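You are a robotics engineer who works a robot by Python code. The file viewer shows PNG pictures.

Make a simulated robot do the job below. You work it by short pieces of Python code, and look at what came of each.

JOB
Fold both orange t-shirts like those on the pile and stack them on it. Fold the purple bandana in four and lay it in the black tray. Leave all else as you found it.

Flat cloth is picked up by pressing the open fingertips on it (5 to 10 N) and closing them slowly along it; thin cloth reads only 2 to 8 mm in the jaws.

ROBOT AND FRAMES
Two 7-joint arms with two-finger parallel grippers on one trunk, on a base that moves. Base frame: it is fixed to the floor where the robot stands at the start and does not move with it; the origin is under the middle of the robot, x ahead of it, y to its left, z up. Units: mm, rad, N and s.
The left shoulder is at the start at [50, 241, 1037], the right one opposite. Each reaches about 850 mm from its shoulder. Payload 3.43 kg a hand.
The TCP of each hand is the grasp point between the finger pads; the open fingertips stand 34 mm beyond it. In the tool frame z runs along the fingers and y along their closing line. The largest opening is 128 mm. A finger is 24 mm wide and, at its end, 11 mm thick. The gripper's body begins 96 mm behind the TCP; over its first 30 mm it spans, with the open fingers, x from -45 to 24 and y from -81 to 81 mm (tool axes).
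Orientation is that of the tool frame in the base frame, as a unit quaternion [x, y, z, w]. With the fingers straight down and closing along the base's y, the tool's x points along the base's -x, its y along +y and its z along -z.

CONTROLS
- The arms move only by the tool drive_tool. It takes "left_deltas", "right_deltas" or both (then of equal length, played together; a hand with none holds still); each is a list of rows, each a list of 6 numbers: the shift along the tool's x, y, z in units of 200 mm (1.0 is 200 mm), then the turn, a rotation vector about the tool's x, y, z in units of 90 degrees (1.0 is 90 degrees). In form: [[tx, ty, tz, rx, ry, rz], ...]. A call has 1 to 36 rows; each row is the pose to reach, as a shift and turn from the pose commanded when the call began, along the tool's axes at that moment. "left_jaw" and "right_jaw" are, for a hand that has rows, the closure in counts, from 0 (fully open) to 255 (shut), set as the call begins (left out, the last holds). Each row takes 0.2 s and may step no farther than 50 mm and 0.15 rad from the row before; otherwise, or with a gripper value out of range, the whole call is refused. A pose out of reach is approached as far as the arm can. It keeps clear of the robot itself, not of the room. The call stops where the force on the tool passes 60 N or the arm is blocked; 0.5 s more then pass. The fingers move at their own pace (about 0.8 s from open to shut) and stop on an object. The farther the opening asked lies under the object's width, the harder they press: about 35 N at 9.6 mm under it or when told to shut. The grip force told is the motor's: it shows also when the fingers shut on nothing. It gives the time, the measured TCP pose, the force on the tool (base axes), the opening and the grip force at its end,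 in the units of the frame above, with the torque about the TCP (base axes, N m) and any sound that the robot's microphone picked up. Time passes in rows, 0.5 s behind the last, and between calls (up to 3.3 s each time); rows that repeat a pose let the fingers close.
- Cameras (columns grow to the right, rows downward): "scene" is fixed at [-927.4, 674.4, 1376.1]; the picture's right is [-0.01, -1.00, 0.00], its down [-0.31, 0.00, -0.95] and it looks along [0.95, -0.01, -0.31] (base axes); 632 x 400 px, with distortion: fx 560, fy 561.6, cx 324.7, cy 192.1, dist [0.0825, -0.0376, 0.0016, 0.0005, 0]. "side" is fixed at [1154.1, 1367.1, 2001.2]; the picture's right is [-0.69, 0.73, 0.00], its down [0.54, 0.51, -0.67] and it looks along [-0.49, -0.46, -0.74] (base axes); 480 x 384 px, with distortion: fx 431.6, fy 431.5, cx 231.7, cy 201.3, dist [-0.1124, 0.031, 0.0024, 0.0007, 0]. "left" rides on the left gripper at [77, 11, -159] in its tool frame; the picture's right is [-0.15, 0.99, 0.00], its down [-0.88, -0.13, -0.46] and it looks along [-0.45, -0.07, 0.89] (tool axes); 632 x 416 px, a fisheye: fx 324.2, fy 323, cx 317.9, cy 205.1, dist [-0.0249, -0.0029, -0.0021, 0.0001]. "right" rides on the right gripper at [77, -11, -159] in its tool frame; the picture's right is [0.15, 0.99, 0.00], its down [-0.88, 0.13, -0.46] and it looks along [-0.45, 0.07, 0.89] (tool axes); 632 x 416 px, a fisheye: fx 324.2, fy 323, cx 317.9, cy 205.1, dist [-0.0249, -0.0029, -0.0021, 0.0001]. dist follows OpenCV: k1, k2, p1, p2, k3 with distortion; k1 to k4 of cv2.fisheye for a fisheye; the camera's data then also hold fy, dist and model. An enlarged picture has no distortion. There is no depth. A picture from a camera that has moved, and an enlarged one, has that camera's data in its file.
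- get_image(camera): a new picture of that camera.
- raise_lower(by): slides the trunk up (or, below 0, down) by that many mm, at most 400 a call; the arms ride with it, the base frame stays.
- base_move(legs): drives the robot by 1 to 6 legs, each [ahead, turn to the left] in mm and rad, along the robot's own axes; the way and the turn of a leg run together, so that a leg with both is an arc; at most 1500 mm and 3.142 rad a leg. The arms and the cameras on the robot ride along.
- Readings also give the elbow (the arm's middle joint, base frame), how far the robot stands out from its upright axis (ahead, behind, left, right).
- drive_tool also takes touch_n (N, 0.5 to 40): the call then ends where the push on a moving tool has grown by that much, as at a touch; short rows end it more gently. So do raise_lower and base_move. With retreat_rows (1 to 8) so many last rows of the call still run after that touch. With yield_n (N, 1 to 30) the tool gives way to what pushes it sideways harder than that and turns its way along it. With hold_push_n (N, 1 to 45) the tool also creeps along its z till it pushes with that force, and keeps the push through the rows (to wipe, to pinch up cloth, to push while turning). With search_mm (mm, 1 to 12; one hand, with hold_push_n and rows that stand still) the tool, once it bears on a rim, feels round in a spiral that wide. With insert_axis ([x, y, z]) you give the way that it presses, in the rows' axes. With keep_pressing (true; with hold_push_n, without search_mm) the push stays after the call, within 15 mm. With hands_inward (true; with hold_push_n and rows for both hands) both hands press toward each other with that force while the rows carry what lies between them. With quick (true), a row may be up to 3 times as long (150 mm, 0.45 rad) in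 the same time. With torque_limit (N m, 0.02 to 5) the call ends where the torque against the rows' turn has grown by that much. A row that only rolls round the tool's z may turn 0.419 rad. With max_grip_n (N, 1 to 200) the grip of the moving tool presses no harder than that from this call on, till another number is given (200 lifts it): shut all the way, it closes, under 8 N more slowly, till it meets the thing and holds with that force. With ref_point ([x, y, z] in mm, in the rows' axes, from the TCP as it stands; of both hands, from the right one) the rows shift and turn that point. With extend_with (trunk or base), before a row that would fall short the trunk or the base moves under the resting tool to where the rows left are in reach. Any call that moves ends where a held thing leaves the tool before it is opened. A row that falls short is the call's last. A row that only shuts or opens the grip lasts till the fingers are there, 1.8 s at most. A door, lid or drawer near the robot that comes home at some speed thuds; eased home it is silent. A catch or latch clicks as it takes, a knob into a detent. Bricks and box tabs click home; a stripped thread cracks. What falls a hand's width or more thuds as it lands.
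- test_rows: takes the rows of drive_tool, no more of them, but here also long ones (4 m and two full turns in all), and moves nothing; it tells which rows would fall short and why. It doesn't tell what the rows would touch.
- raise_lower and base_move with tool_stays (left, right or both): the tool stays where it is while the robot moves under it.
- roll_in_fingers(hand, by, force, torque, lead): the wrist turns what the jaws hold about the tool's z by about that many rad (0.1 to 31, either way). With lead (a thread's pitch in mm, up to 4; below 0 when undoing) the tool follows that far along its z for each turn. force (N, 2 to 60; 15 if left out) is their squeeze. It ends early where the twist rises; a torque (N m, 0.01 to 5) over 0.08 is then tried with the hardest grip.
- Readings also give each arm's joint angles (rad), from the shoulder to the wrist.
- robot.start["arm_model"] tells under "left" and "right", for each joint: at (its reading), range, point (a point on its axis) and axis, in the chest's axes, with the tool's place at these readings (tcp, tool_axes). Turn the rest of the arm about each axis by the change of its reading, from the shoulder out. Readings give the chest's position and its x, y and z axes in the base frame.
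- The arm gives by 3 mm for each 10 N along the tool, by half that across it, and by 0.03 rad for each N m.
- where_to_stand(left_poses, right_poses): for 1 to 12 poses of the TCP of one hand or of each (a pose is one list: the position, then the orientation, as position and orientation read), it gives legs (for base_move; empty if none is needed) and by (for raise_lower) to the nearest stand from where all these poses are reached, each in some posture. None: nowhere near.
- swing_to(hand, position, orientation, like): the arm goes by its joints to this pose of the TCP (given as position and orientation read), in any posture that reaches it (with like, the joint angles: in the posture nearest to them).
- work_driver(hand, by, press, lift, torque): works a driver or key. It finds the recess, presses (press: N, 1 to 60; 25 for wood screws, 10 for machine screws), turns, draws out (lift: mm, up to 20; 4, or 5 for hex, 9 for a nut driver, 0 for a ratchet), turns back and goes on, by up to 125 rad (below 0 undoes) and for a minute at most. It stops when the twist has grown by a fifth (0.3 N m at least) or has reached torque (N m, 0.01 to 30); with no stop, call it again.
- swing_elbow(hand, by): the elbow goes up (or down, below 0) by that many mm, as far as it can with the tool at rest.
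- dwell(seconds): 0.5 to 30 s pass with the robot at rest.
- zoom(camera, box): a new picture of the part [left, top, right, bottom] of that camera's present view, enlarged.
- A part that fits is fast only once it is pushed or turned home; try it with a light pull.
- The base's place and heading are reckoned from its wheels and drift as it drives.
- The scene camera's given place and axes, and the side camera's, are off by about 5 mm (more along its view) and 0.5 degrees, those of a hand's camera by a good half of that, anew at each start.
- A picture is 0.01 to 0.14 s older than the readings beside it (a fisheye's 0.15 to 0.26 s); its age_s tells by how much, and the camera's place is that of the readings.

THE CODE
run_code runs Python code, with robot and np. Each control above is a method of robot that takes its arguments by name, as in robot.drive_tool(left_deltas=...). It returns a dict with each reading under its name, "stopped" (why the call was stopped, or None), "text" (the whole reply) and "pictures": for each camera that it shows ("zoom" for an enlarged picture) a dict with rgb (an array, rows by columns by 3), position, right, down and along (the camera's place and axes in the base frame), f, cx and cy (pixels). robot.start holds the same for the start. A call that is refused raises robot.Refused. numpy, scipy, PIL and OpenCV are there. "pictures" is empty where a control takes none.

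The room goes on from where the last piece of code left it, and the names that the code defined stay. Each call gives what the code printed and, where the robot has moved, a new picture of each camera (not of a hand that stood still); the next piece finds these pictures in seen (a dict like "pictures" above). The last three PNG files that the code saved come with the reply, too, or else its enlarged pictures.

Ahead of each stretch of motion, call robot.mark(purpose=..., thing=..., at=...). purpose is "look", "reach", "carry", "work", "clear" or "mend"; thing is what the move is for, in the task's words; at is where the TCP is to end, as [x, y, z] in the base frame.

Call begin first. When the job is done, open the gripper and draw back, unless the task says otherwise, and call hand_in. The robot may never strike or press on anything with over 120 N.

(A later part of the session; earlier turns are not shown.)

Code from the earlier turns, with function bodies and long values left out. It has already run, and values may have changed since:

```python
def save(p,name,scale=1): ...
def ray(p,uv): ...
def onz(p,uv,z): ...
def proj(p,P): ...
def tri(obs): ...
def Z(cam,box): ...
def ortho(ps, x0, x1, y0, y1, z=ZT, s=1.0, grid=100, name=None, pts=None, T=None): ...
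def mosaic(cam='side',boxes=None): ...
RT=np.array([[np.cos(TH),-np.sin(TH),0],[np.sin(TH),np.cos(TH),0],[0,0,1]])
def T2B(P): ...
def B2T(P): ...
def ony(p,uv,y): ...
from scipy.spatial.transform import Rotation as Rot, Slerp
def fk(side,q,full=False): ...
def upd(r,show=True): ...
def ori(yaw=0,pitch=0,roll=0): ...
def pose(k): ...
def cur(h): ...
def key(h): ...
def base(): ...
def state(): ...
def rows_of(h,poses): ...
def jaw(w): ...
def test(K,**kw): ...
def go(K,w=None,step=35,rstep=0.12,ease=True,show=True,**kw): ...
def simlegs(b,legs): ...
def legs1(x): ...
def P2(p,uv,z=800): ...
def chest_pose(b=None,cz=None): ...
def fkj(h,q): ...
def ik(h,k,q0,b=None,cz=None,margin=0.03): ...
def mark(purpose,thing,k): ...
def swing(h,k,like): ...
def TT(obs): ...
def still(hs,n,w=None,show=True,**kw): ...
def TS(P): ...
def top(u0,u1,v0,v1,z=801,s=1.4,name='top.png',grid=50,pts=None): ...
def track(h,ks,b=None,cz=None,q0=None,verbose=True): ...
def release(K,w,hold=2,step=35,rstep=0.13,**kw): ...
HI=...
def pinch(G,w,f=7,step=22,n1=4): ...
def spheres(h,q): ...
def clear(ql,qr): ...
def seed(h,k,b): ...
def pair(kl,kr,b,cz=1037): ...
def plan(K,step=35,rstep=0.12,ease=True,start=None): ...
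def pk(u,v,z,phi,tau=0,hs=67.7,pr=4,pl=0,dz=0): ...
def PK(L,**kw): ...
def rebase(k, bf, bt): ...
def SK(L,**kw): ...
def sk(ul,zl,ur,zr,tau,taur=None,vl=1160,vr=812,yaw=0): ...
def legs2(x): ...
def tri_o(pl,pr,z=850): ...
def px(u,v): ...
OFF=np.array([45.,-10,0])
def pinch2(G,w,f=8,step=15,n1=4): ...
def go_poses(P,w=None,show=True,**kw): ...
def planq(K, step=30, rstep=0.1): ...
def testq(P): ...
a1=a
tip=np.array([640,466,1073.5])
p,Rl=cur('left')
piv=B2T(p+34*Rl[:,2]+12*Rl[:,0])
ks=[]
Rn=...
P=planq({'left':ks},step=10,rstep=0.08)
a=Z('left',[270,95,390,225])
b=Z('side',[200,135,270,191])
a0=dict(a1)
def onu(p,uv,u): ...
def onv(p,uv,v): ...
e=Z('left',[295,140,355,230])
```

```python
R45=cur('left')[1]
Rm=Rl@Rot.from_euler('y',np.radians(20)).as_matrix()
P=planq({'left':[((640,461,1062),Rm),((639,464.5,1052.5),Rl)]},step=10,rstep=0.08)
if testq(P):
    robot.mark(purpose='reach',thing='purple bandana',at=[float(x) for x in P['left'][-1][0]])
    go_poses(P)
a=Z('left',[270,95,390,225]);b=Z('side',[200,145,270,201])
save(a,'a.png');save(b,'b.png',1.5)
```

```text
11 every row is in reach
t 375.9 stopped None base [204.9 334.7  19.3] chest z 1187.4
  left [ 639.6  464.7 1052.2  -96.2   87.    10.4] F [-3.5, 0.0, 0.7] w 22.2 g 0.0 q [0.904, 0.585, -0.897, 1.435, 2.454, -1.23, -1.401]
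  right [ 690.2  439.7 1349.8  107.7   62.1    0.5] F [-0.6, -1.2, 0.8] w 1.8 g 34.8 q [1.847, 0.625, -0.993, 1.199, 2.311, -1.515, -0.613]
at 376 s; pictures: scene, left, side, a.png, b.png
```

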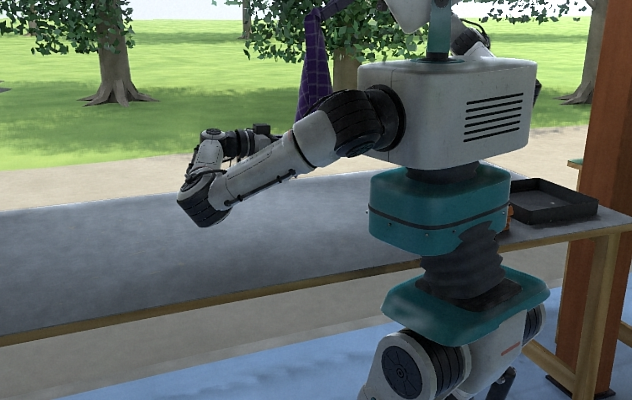

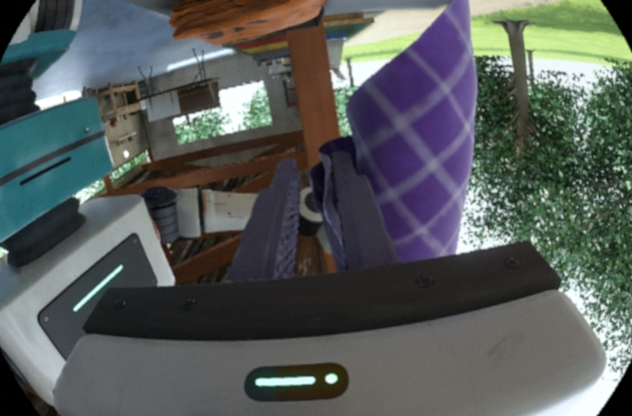

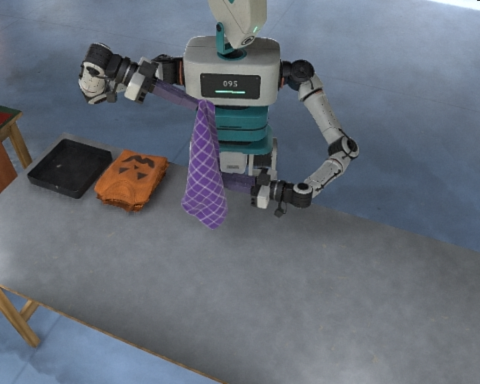

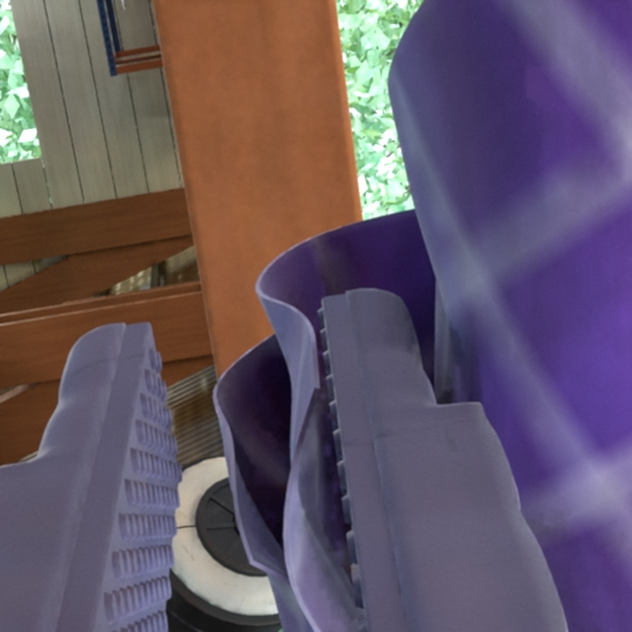

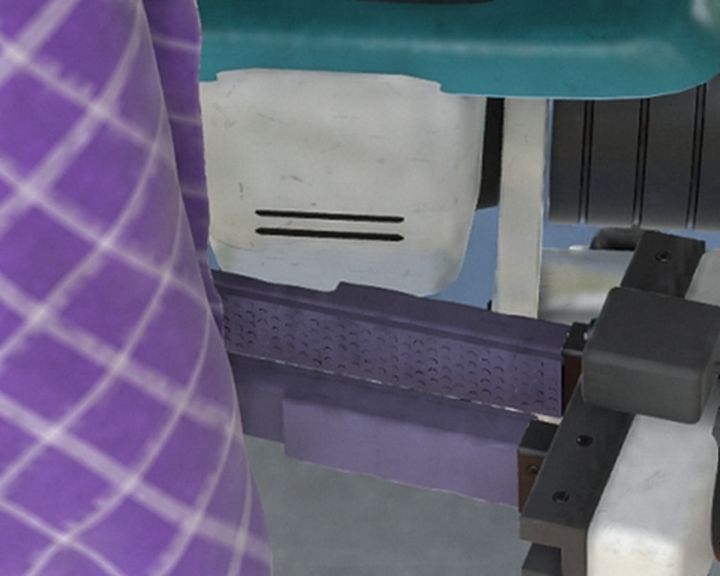

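```python
tip=np.array([645,462.5,1053])
P=planq({'left':[(tip,Rl)]},step=2.5)
P['left']=P['left']+[P['left'][-1]]*2
robot.mark(purpose='reach',thing='purple bandana',at=[float(x) for x in P['left'][-1][0]])
go_poses(P,w=0)
a=Z('left',[270,95,390,225]);b=Z('side',[200,145,270,201])
save(a,'a.png');save(b,'b.png',1.5)
```

```text
t 377.3 stopped None base [204.9 334.7  19.3] chest z 1187.4
  left [ 644.5  462.2 1053.   -89.7   87.     3.8] F [-3.6, -0.3, 0.4] w 1.8 g 34.9 q [0.915, 0.569, -0.901, 1.415, 2.449, -1.232, -1.396]
  right [ 690.2  439.9 1349.8  107.7   62.1    0.5] F [-0.5, -1.3, 0.7] w 1.8 g 35.0 q [1.847, 0.625, -0.993, 1.199, 2.311, -1.515, -0.611]
at 377 s; pictures: scene, left, side, a.png, b.png
```

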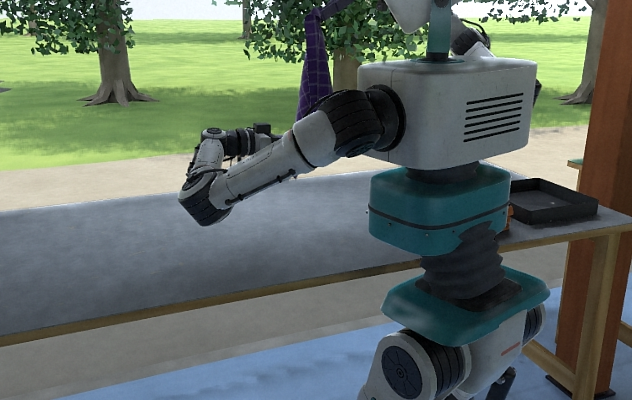

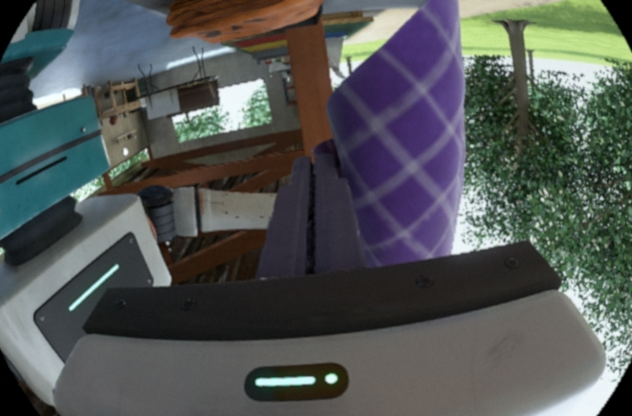

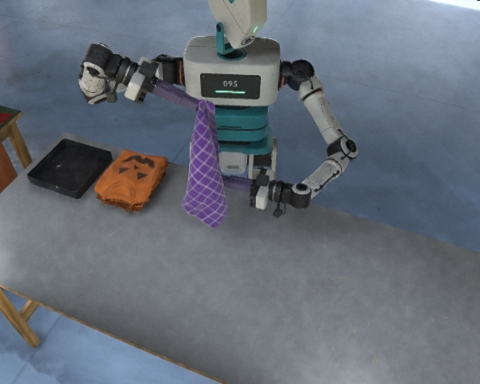

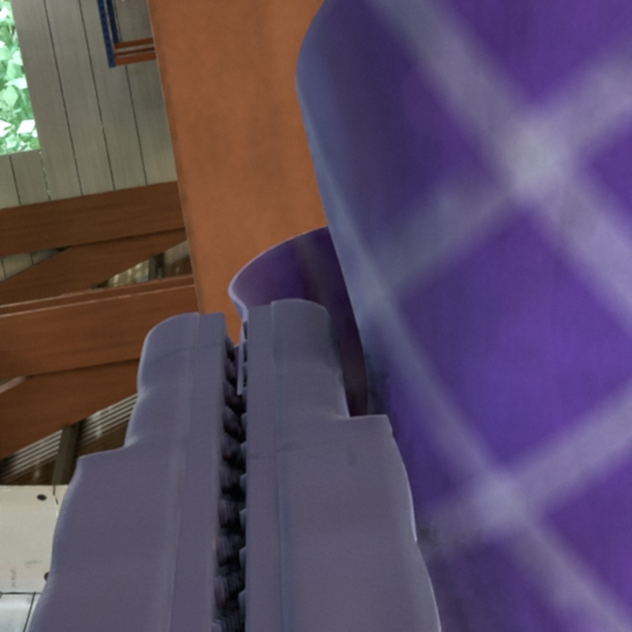

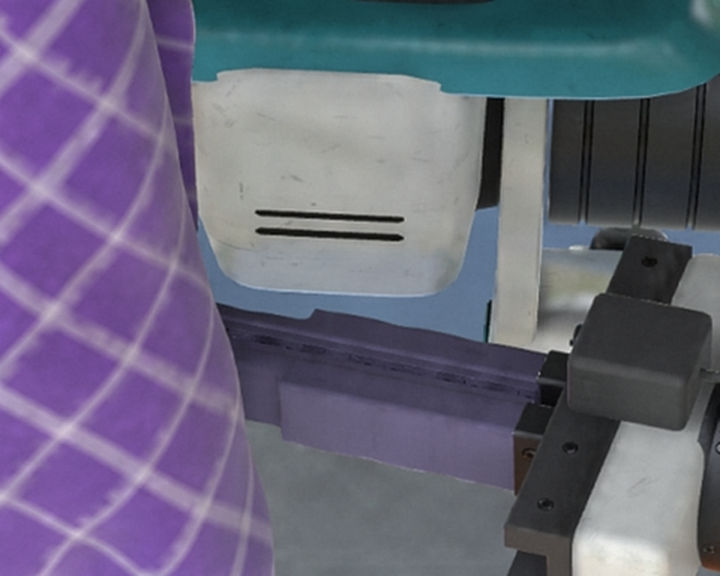

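```python
L0=key('left')[:3];R0_=key('right')[:3];d0=L0-R0_;print(np.linalg.norm(d0))
def spread(L1,R1,pl=10,pr=10,n=5):
    L1=np.array(L1,float);R1=np.array(R1,float);d1=L1-R1
    K={'left':[],'right':[]}
    Sl=Slerp([0,1],Rot.from_matrix([cur('left')[1],ori(-90,pl,0)]));Sr=Slerp([0,1],Rot.from_matrix([cur('right')[1],ori(90,pr,0)]))
    om=np.arccos(d0@d1/np.linalg.norm(d0)/np.linalg.norm(d1))
    for s in np.linspace(0,1,n+1)[1:]:
        e=(np.sin((1-s)*om)*d0/np.linalg.norm(d0)+np.sin(s*om)*d1/np.linalg.norm(d1))/np.sin(om)
        D=np.linalg.norm(d1)+(np.linalg.norm(d0)-np.linalg.norm(d1))*(1-s)**4
        M=(L0+R0_)/2*(1-s)+(L1+R1)/2*s
        K['left'].append((M+e*D/2,Sl(s).as_matrix()));K['right'].append((M-e*D/2,Sr(s).as_matrix()))
        print((M+e*D/2).round(),(M-e*D/2).round(),round(D))
    return K
K=spread((590,622,1180),(590,338,1148))
P=planq(K,step=22,rstep=0.09);testq(P)
```

```text
301.08187097178
[ 631.  513. 1061.] [ 673.  401. 1327.] 292
[ 618.  557. 1079.] [ 654.  368. 1293.] 288
[ 608.  592. 1108.] [ 634.  345. 1250.] 286
[ 599.  614. 1142.] [ 612.  334. 1201.] 286
[ 590.  622. 1180.] [ 590.  338. 1148.] 286
17 every row is in reach
at 377 s; pictures: scene, side
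```

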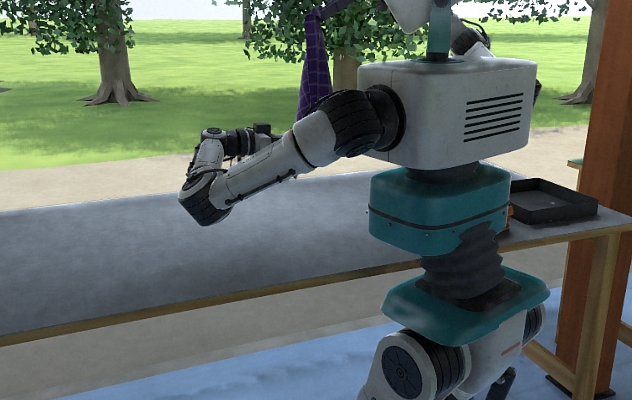

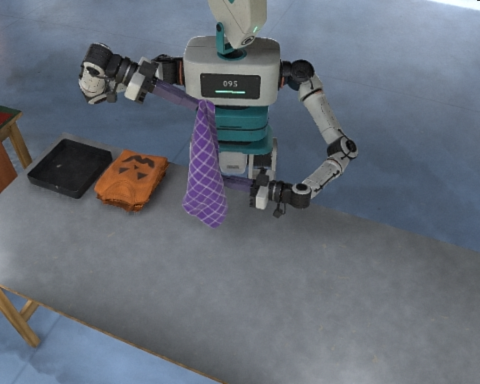

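```python
robot.mark(purpose='work',thing='purple bandana',at=[float(x) for x in P['left'][-1][0]])
go_poses(P)
b=Z('side',[160,70,320,220]);d=Z('scene',[180,30,400,230])
save(b,'b.png',1.5);save(d,'d.png')
```

```text
t 381.2 stopped None base [204.9 334.7  19.3] chest z 1186.6
  left [ 590.7  621.9 1180.   -90.    10.     0. ] F [-1.2, -0.2, -0.4] w 1.8 g 34.9 q [2.025, 0.56, -1.415, 1.368, 2.054, -1.922, -0.93]
  right [ 589.2  338.2 1148.3   89.6   10.    -0.1] F [0.9, 0.6, 1.0] w 1.8 g 34.6 q [2.002, 0.723, -1.299, 1.93, 2.08, -1.775, 0.122]
at 383 s; pictures: scene, right, left, side, b.png, d.png
```

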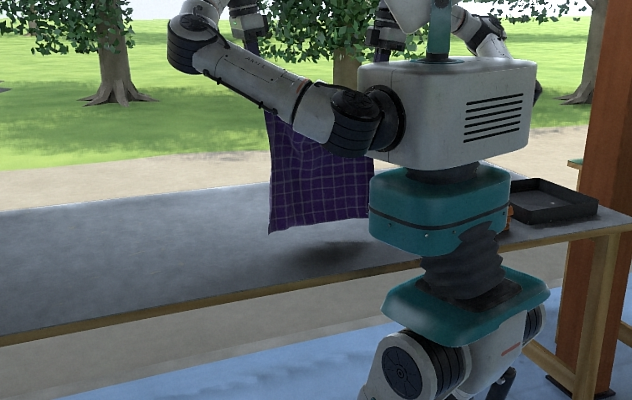

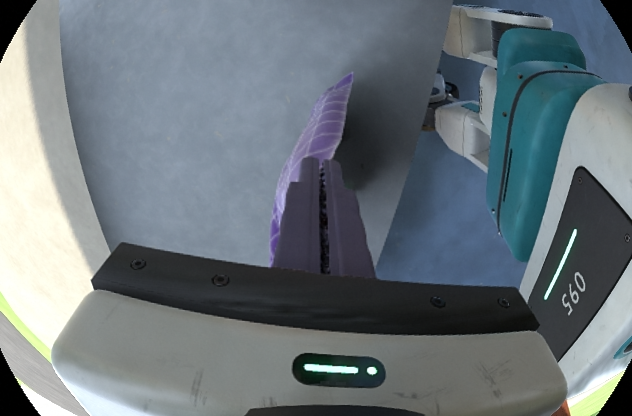

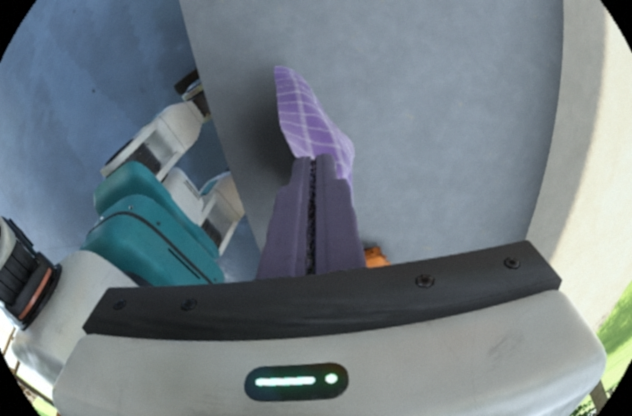

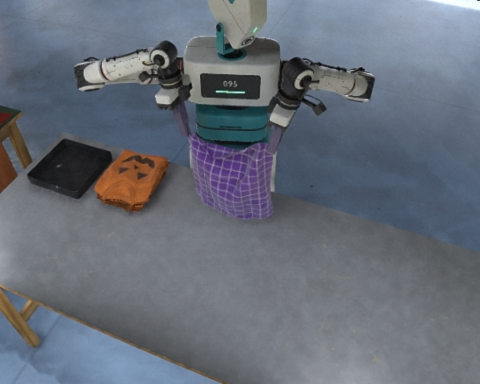

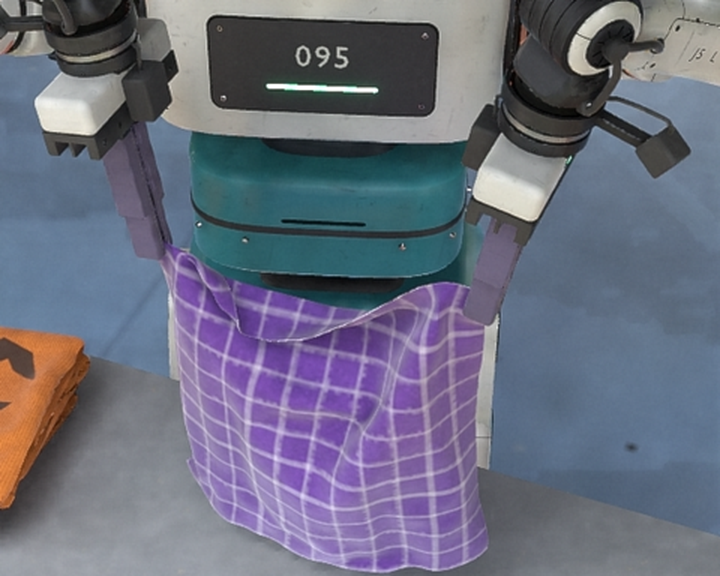

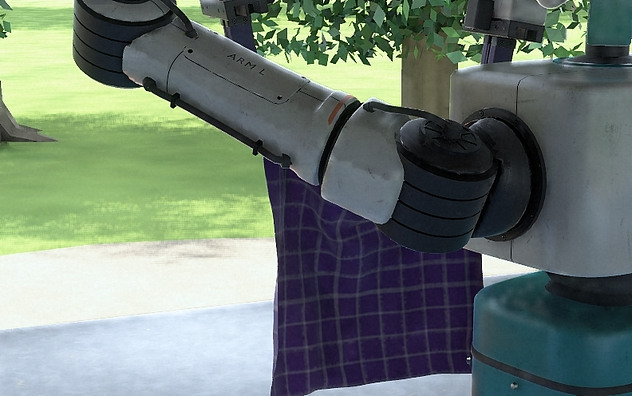

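```python
b=Z('side',[175,120,295,225]);d=Z('scene',[255,100,385,245]);e=Z('side',[178,118,238,168])
save(b,'b.png',2);save(d,'d.png',1.6);save(e,'e.png',1.6)
pl_=HI('left');pr_=HI('right')
print(OFF)
```

```text
[ 45. -10.   0.]
at 383 s; pictures: b.png, d.png, e.png
```

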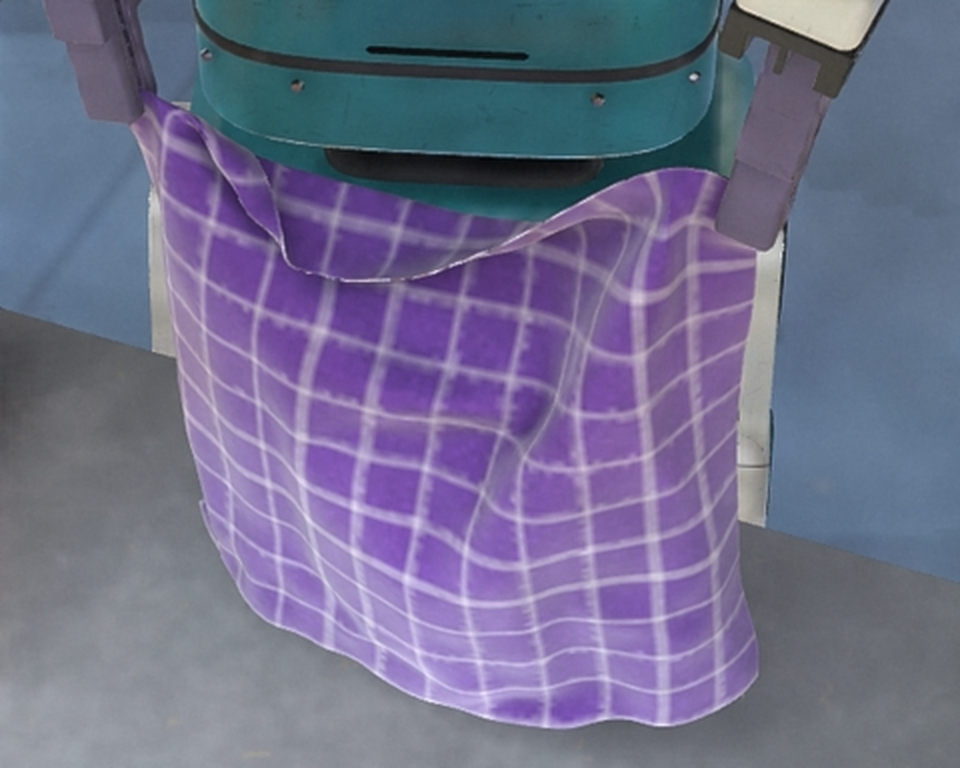

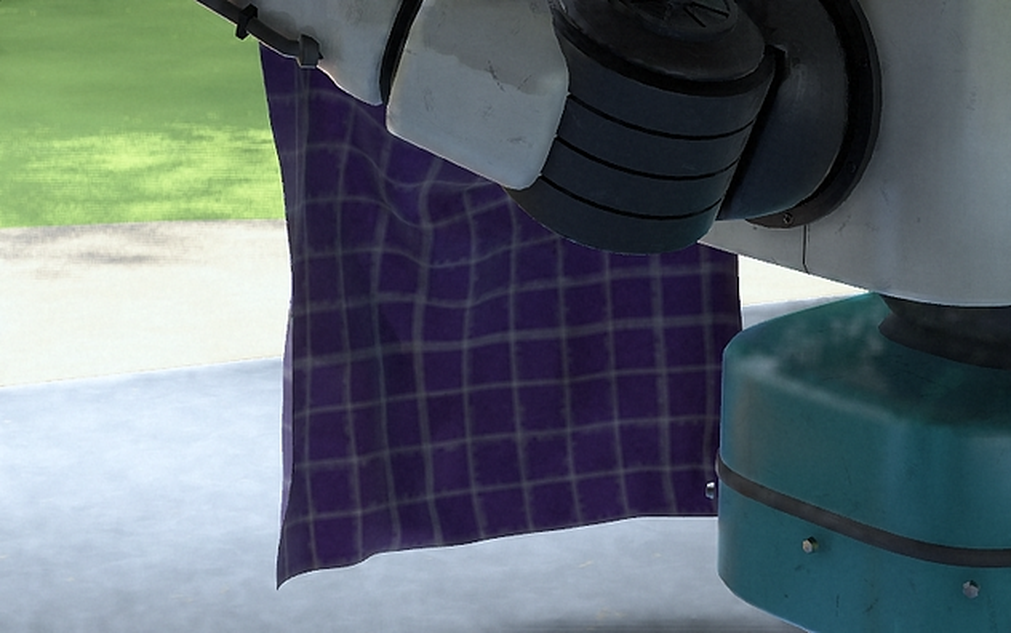

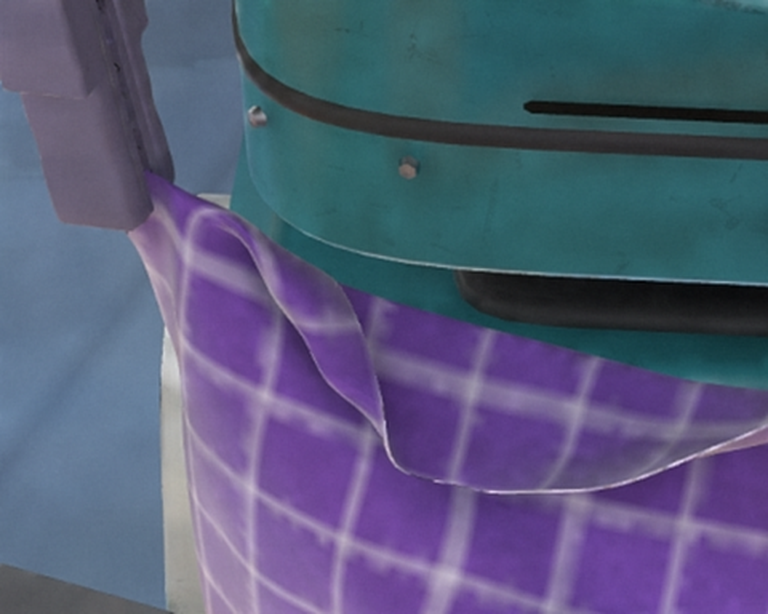

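```python
def odo(p):
    q=dict(p);q['position']=np.array(p['position'])-(T2B(OFF)-T2B([0,0,0]));return q
bo=odo(b);do=odo(d)
for h in ('left','right'):
    p,R=cur(h);print(h,[ (proj(bo,p+34*R[:,2]+sx*12*R[:,0]+(12 if h=='left' else -12)*R[:,1])*2).round() for sx in(-1,1)])
print('C0',TT([(pl_,(276,68)),(do,(277/1.6,589/1.6))]))
print('D2',TT([(pr_,(353,73)),(bo,(100,250))]))
for uv in [(757,680),(720,715),(665,726),(610,717),(540,727),(430,701),(380,672),(300,630),(245,600),(215,545)]:
    print(uv,P2(bo,(uv[0]/2,uv[1]/2),860).round())
```

```text
left [array([[721., 217.]]), array([[777., 240.]])]
right [array([[140., 120.]]), array([[ 91., 114.]])]
C0 (array([537.8, 636.6, 863.5]), array([5.5, 5.5]))
D2 (array([546.5, 333.2, 859.3]), array([0.3, 0.3]))
(757, 680) [555. 633. 860.]
(720, 715) [583. 624. 860.]
(665, 726) [599. 602. 860.]
(610, 717) [604. 576. 860.]
(540, 727) [622. 547. 860.]
(430, 701) [627. 493. 860.]
(380, 672) [619. 463. 860.]
(300, 630) [609. 416. 860.]
(245, 600) [601. 383. 860.]
(215, 545) [573. 354. 860.]
at 383 s; pictures: none, as the robot has not moved
```

```python
K={'left':[(570,632,1160,-90,12,0)],'right':[(570,329,1128,90,12,0)]}
t=test(K,step=10)
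if 'every row' in t['text']:
    mark('work','purple bandana',K['left'][-1]);go(K,step=10)
b=Z('side',[175,120,295,225]);d=Z('scene',[255,100,385,255])
save(b,'b.png',2);save(d,'d.png',1.6)
```

```text
5 rows: every row is in reach
t 384.4 stopped None base [204.9 334.7  19.3] chest z 1187.6
  left [ 570.4  632.1 1160.5  -90.    12.2   -0.3] F [-0.9, -0.7, 0.6] w 1.8 g 34.9 q [2.021, 0.672, -1.461, 1.492, 2.105, -1.857, -0.932]
  right [ 570.6  329.3 1127.8   90.    11.8    0.2] F [-0.8, 0.1, 2.2] w 1.8 g 35.4 q [1.965, 0.799, -1.283, 2.065, 2.082, -1.709, 0.157]
at 385 s; pictures: scene, right, left, side, b.png, d.png
```

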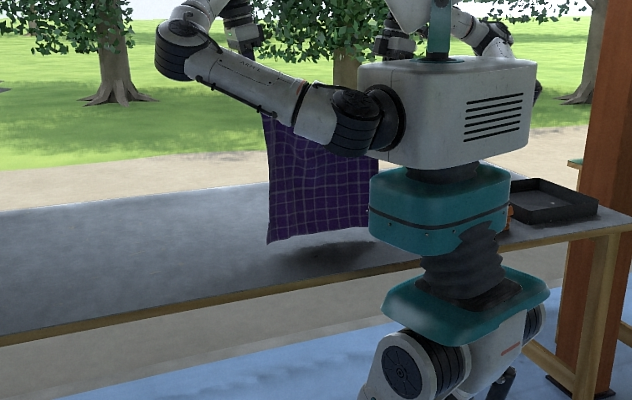

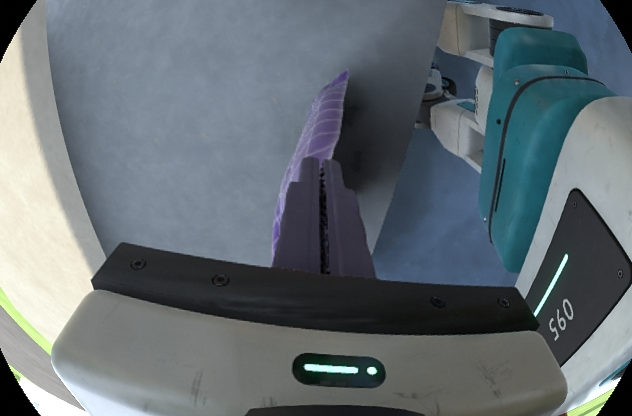

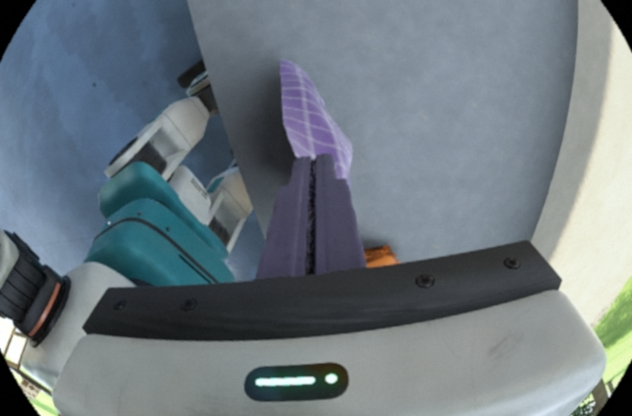

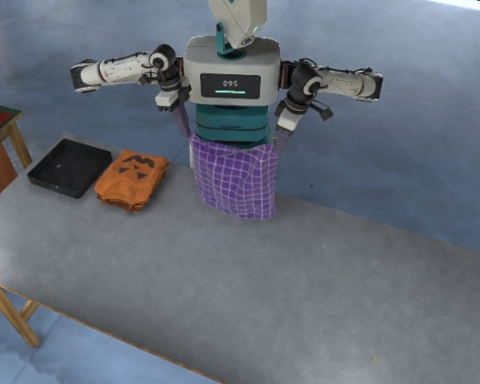

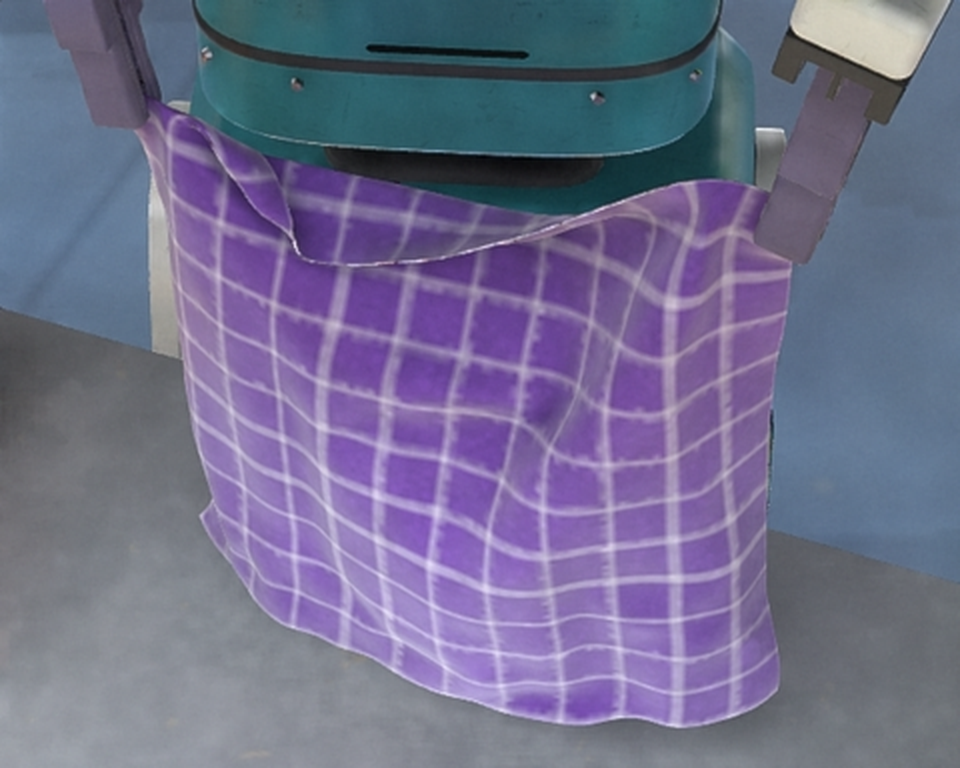

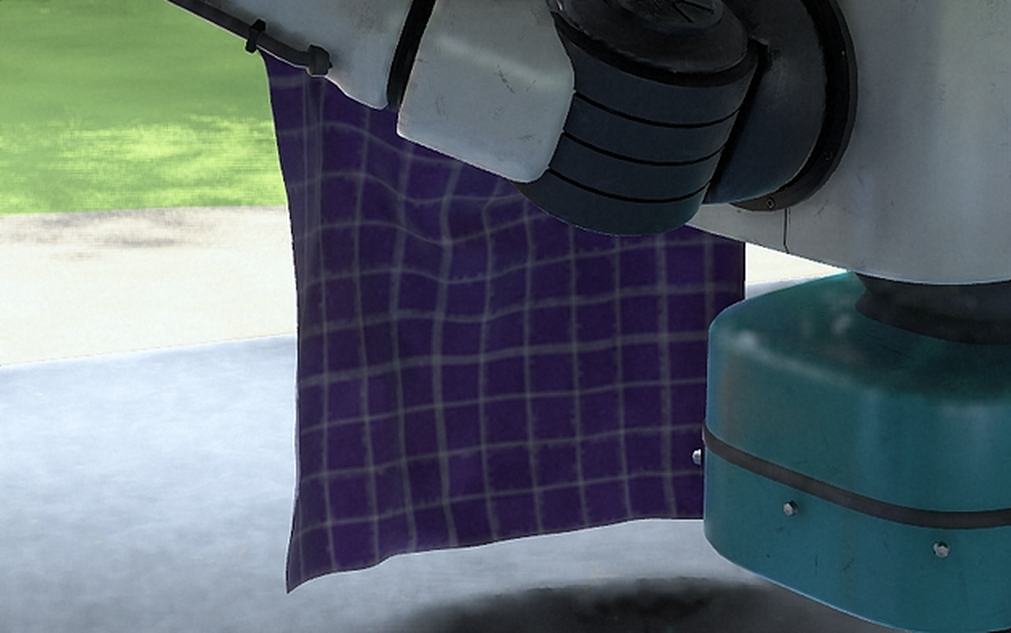

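```python
K={'left':[(530,640,1140,-90,10,0)],'right':[(530,319,1108,90,10,0)]}
t=test(K,step=15)
if 'every row' in t['text']:
    mark('work','purple bandana',K['left'][-1]);go(K,step=15)
b=Z('side',[175,115,295,220]);d=Z('scene',[245,105,385,265])
save(b,'b.png',2);save(d,'d.png',1.6)
```

```text
5 rows: every row is in reach
t 386.3 stopped None base [204.9 334.7  19.3] chest z 1187.0
  left [ 530.1  640.8 1139.3  -89.8   10.1    0.3] F [-1.6, 0.1, 0.3] w 1.8 g 35.0 q [2.012, 0.805, -1.447, 1.714, 2.101, -1.834, -0.855]
  right [ 529.3  319.4 1108.4   90.2   10.3   -0. ] F [-0.9, 1.0, 0.1] w 1.8 g 34.4 q [1.997, 0.812, -1.293, 2.217, 2.126, -1.658, 0.283]
at 388 s; pictures: scene, right, left, side, b.png, d.png
```

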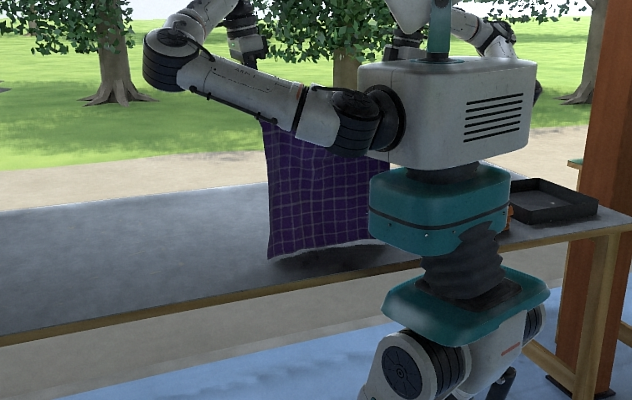

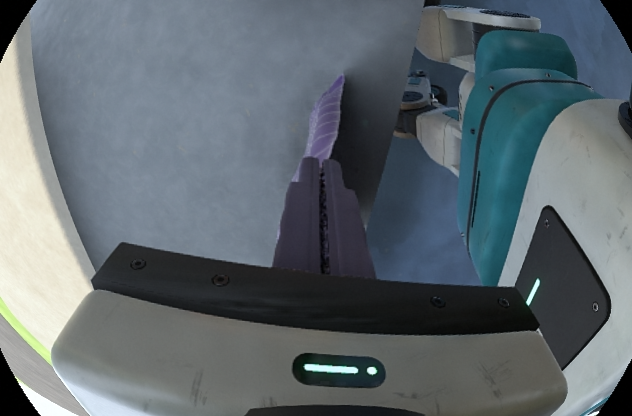

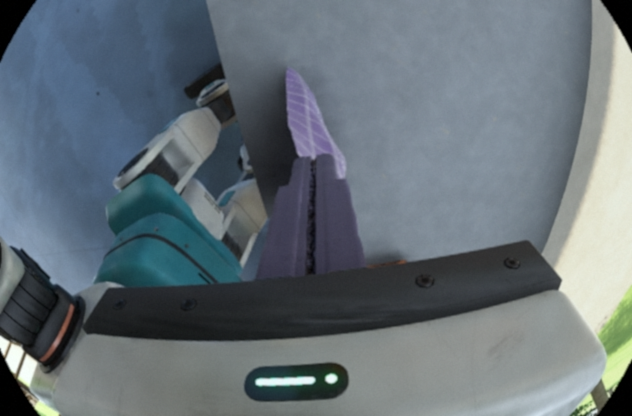

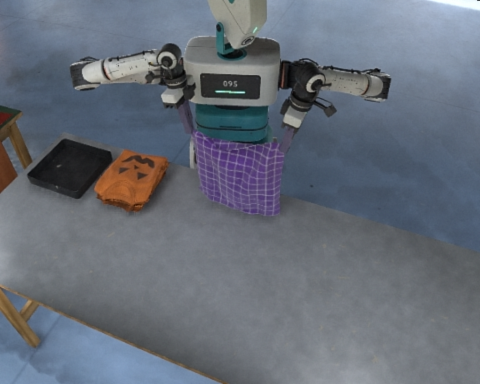

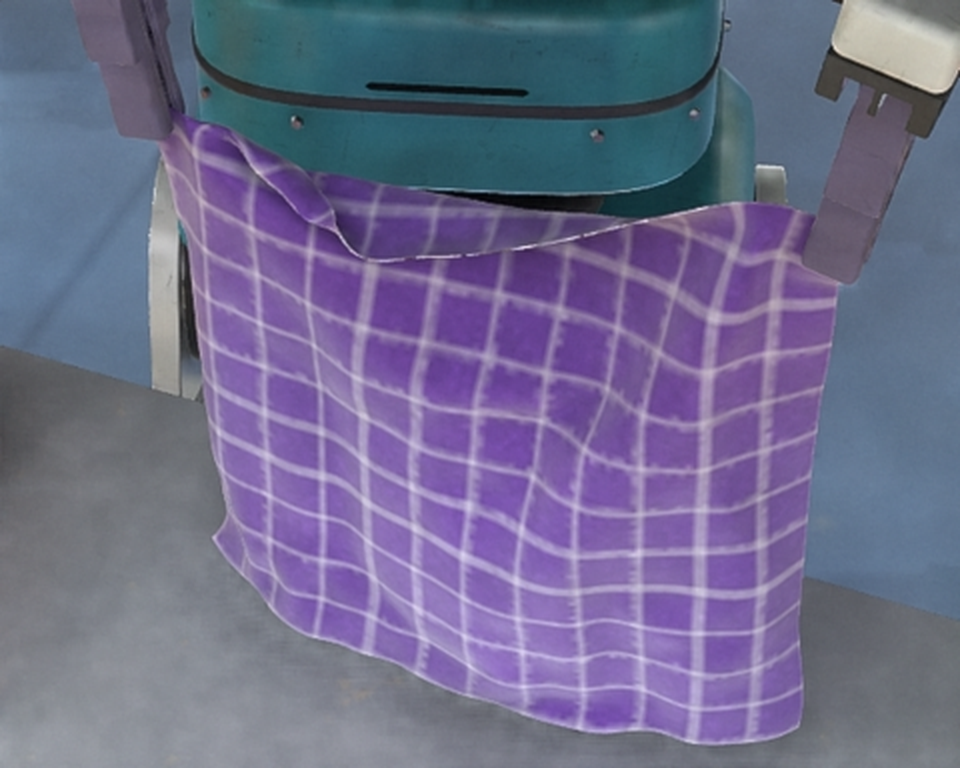

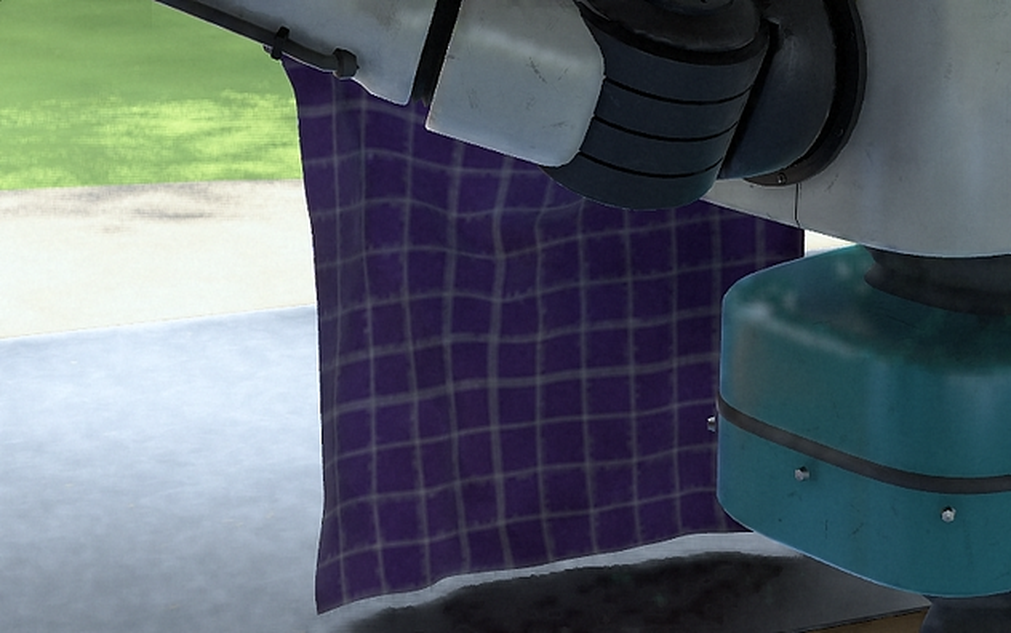

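```python
def bk(ul,zl,du,dz,tau,vl=643,vr=315,pl=6,pr=6,taur=None):
    return (ul,vl,zl,-90,pl,tau),(ul+du,vr,zl+dz,90,pr,-(tau if taur is None else taur))
def BK(L):
    a=[bk(*k) for k in L];return {'left':[x[0] for x in a],'right':[x[1] for x in a]}
K=BK([(565,1115,0,-32,5,642,316,9,9),(625,1068,-3,-32,14),(710,1017,-6,-31,26),(790,955,-11,-30,35)])
t=test(K,step=25)
if 'every row' in t['text']:
    mark('work','purple bandana',K['left'][-1]);go(K,step=25)
b=Z('side',[150,165,300,290]);d=Z('scene',[215,135,395,275])
save(b,'b.png',2);save(d,'d.png',1.6)
```

```text
14 rows: every row is in reach
t 391.3 stopped None base [204.9 334.7  19.3] chest z 1186.8
  left [789.2 642.1 954.7 -90.1   5.6  34.9] F [-0.7, 1.1, -0.3] w 1.8 g 34.6 q [1.593, 0.597, -1.641, 1.529, 1.281, -0.972, -0.84]
  right [778.8 313.8 924.7  90.    5.8 -34.7] F [0.8, -1.5, 1.7] w 1.8 g 35.0 q [1.613, 0.827, -1.763, 2.1, 0.892, -1.384, 0.178]
at 391 s; pictures: scene, right, left, side, b.png, d.png
```

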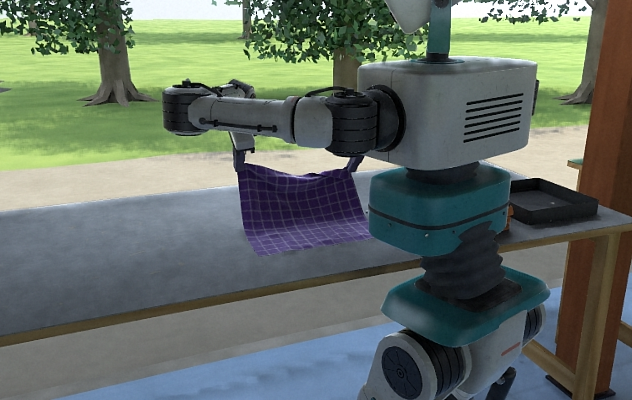

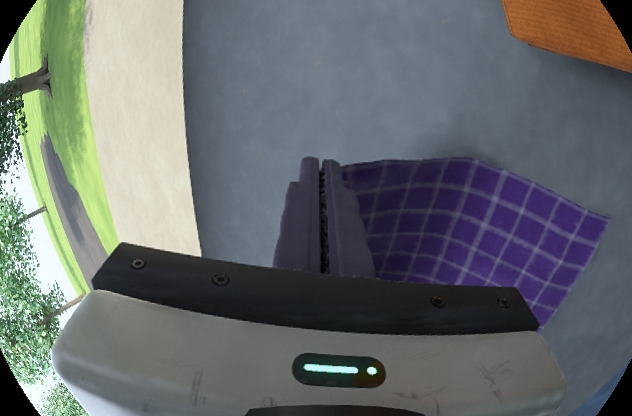

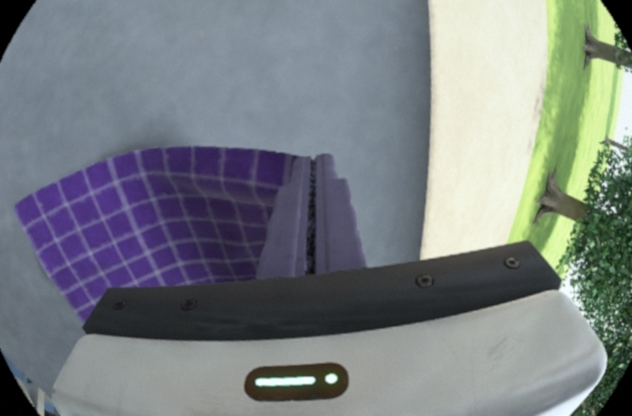

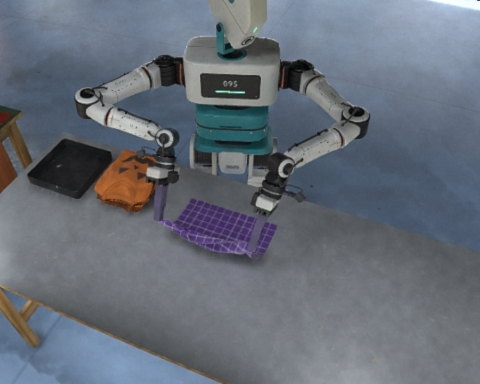

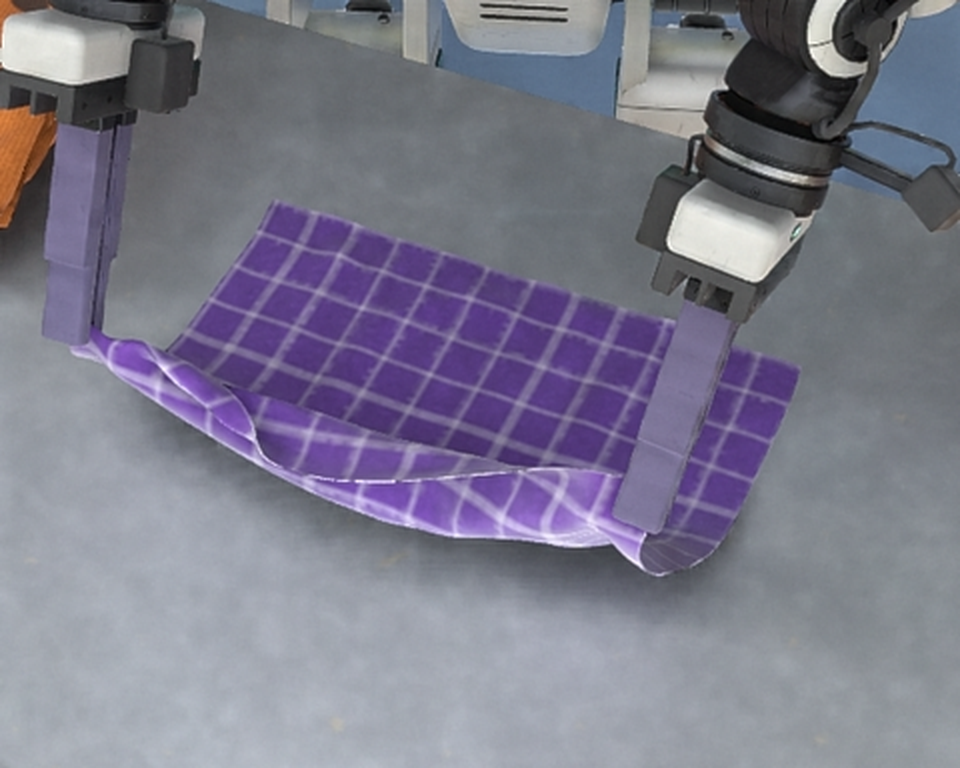

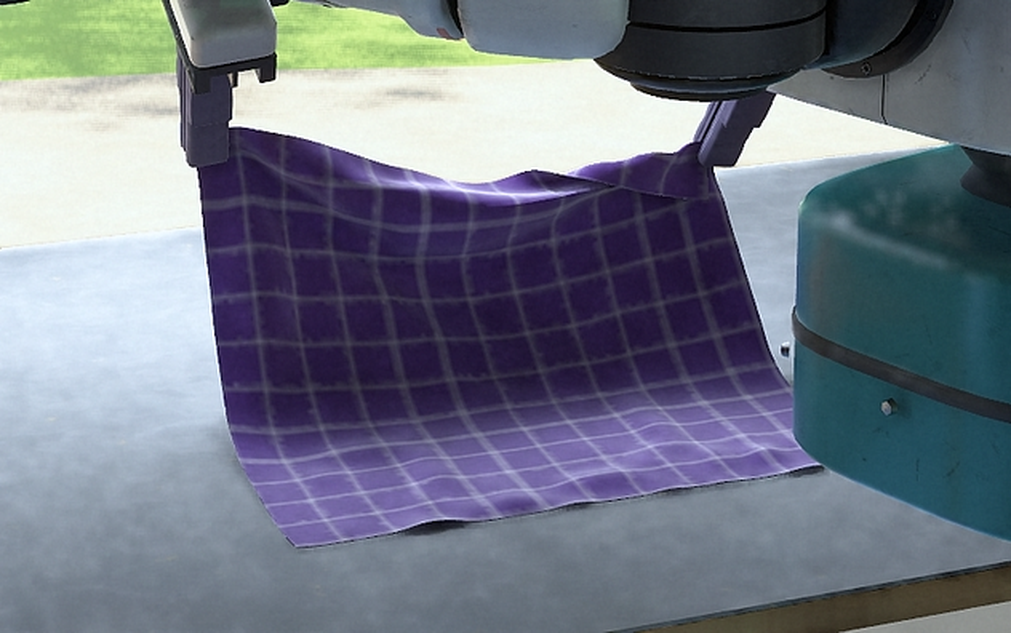

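```python
pl_=HI('left');pr_=HI('right');bo=odo(b);do=odo(d)
print('C0',P2(pl_,(14,206),801),P2(bo,(800/2,369/2),801),P2(do,(294/1.6,547/1.6),801))
print('D2',P2(pr_,(610,221),801),P2(bo,(275/2,201/2),801))
e=Z('scene',[300,150,370,195]);f=Z('side',[155,205,225,260])
save(e,'e.png',1.6);save(f,'f.png',2)
top(480,860,270,690,s=2);
```

```text
C0 [545.37342129 655.50719651 801.        ] [554.68346028 653.2061864  801.        ] [561.97048604 660.89839819 801.        ]
D2 [552.72408867 310.50465821 801.        ] [550.20396946 308.85701882 801.        ]
at 391 s; pictures: e.png, f.png, top.png
```

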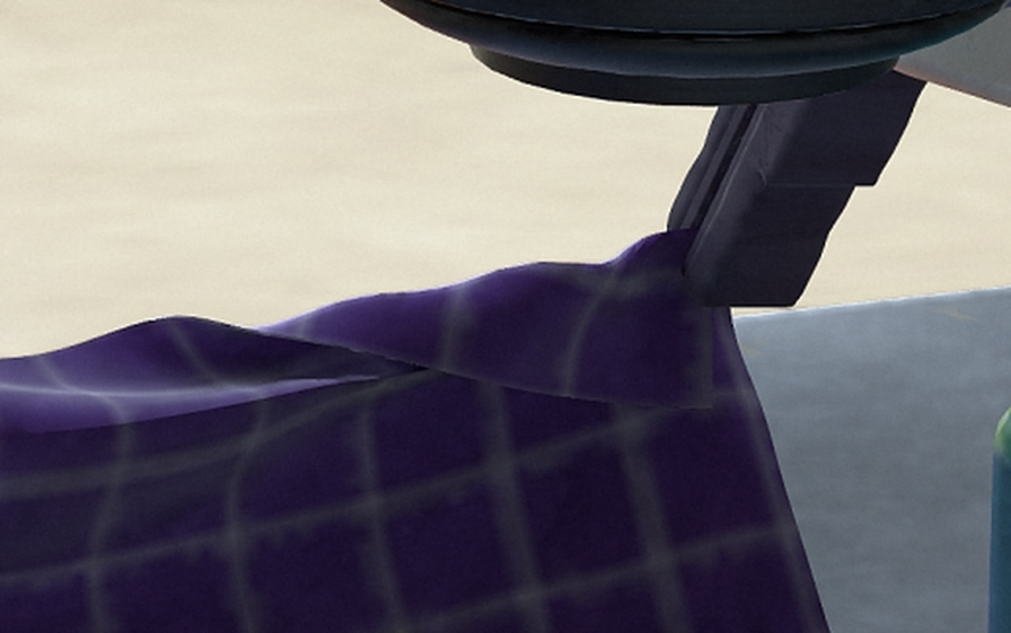

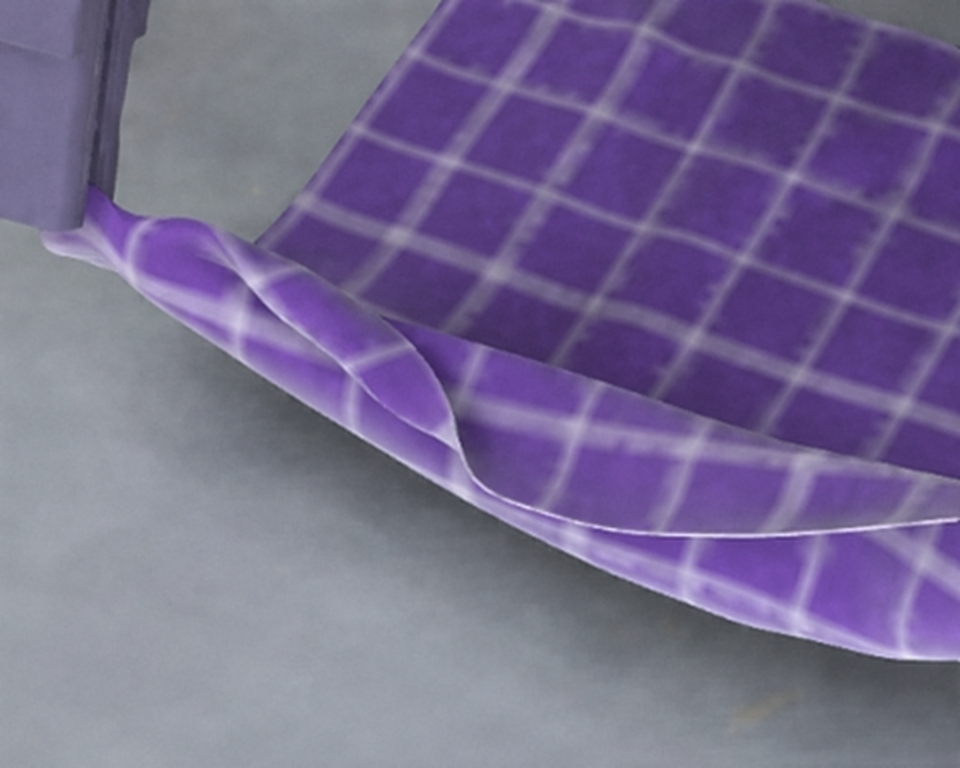

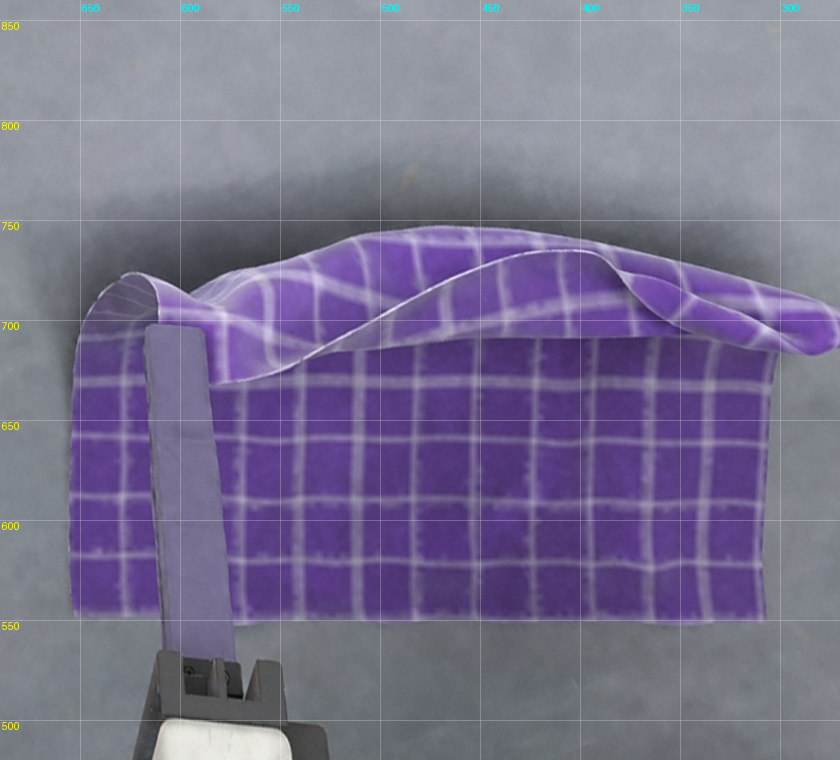

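```python
K=BK([(790,915,-10,-30,45,646,308,6,6)])
t=test(K,step=15)
if 'every row' in t['text']:
    mark('work','purple bandana',K['left'][-1]);go(K,step=15)
b=Z('side',[150,175,300,290]);d=Z('scene',[215,145,395,275])
save(b,'b.png',2);save(d,'d.png',1.6)
```

```text
5 rows: every row is in reach
t 392.9 stopped None base [204.9 334.7  19.3] chest z 1187.8
  left [789.9 644.9 915.  -90.4   6.1  45.1] F [0.0, 1.0, 0.8] w 1.8 g 35.4 q [1.468, 0.681, -1.693, 1.663, 0.904, -0.766, -0.583]
  right [780.6 307.6 885.1  89.7   5.9 -45.2] F [-0.4, -1.2, 0.6] w 1.8 g 35.4 q [1.492, 0.792, -1.897, 2.154, 0.504, -1.428, 0.401]
at 393 s; pictures: scene, right, left, side, b.png, d.png
```

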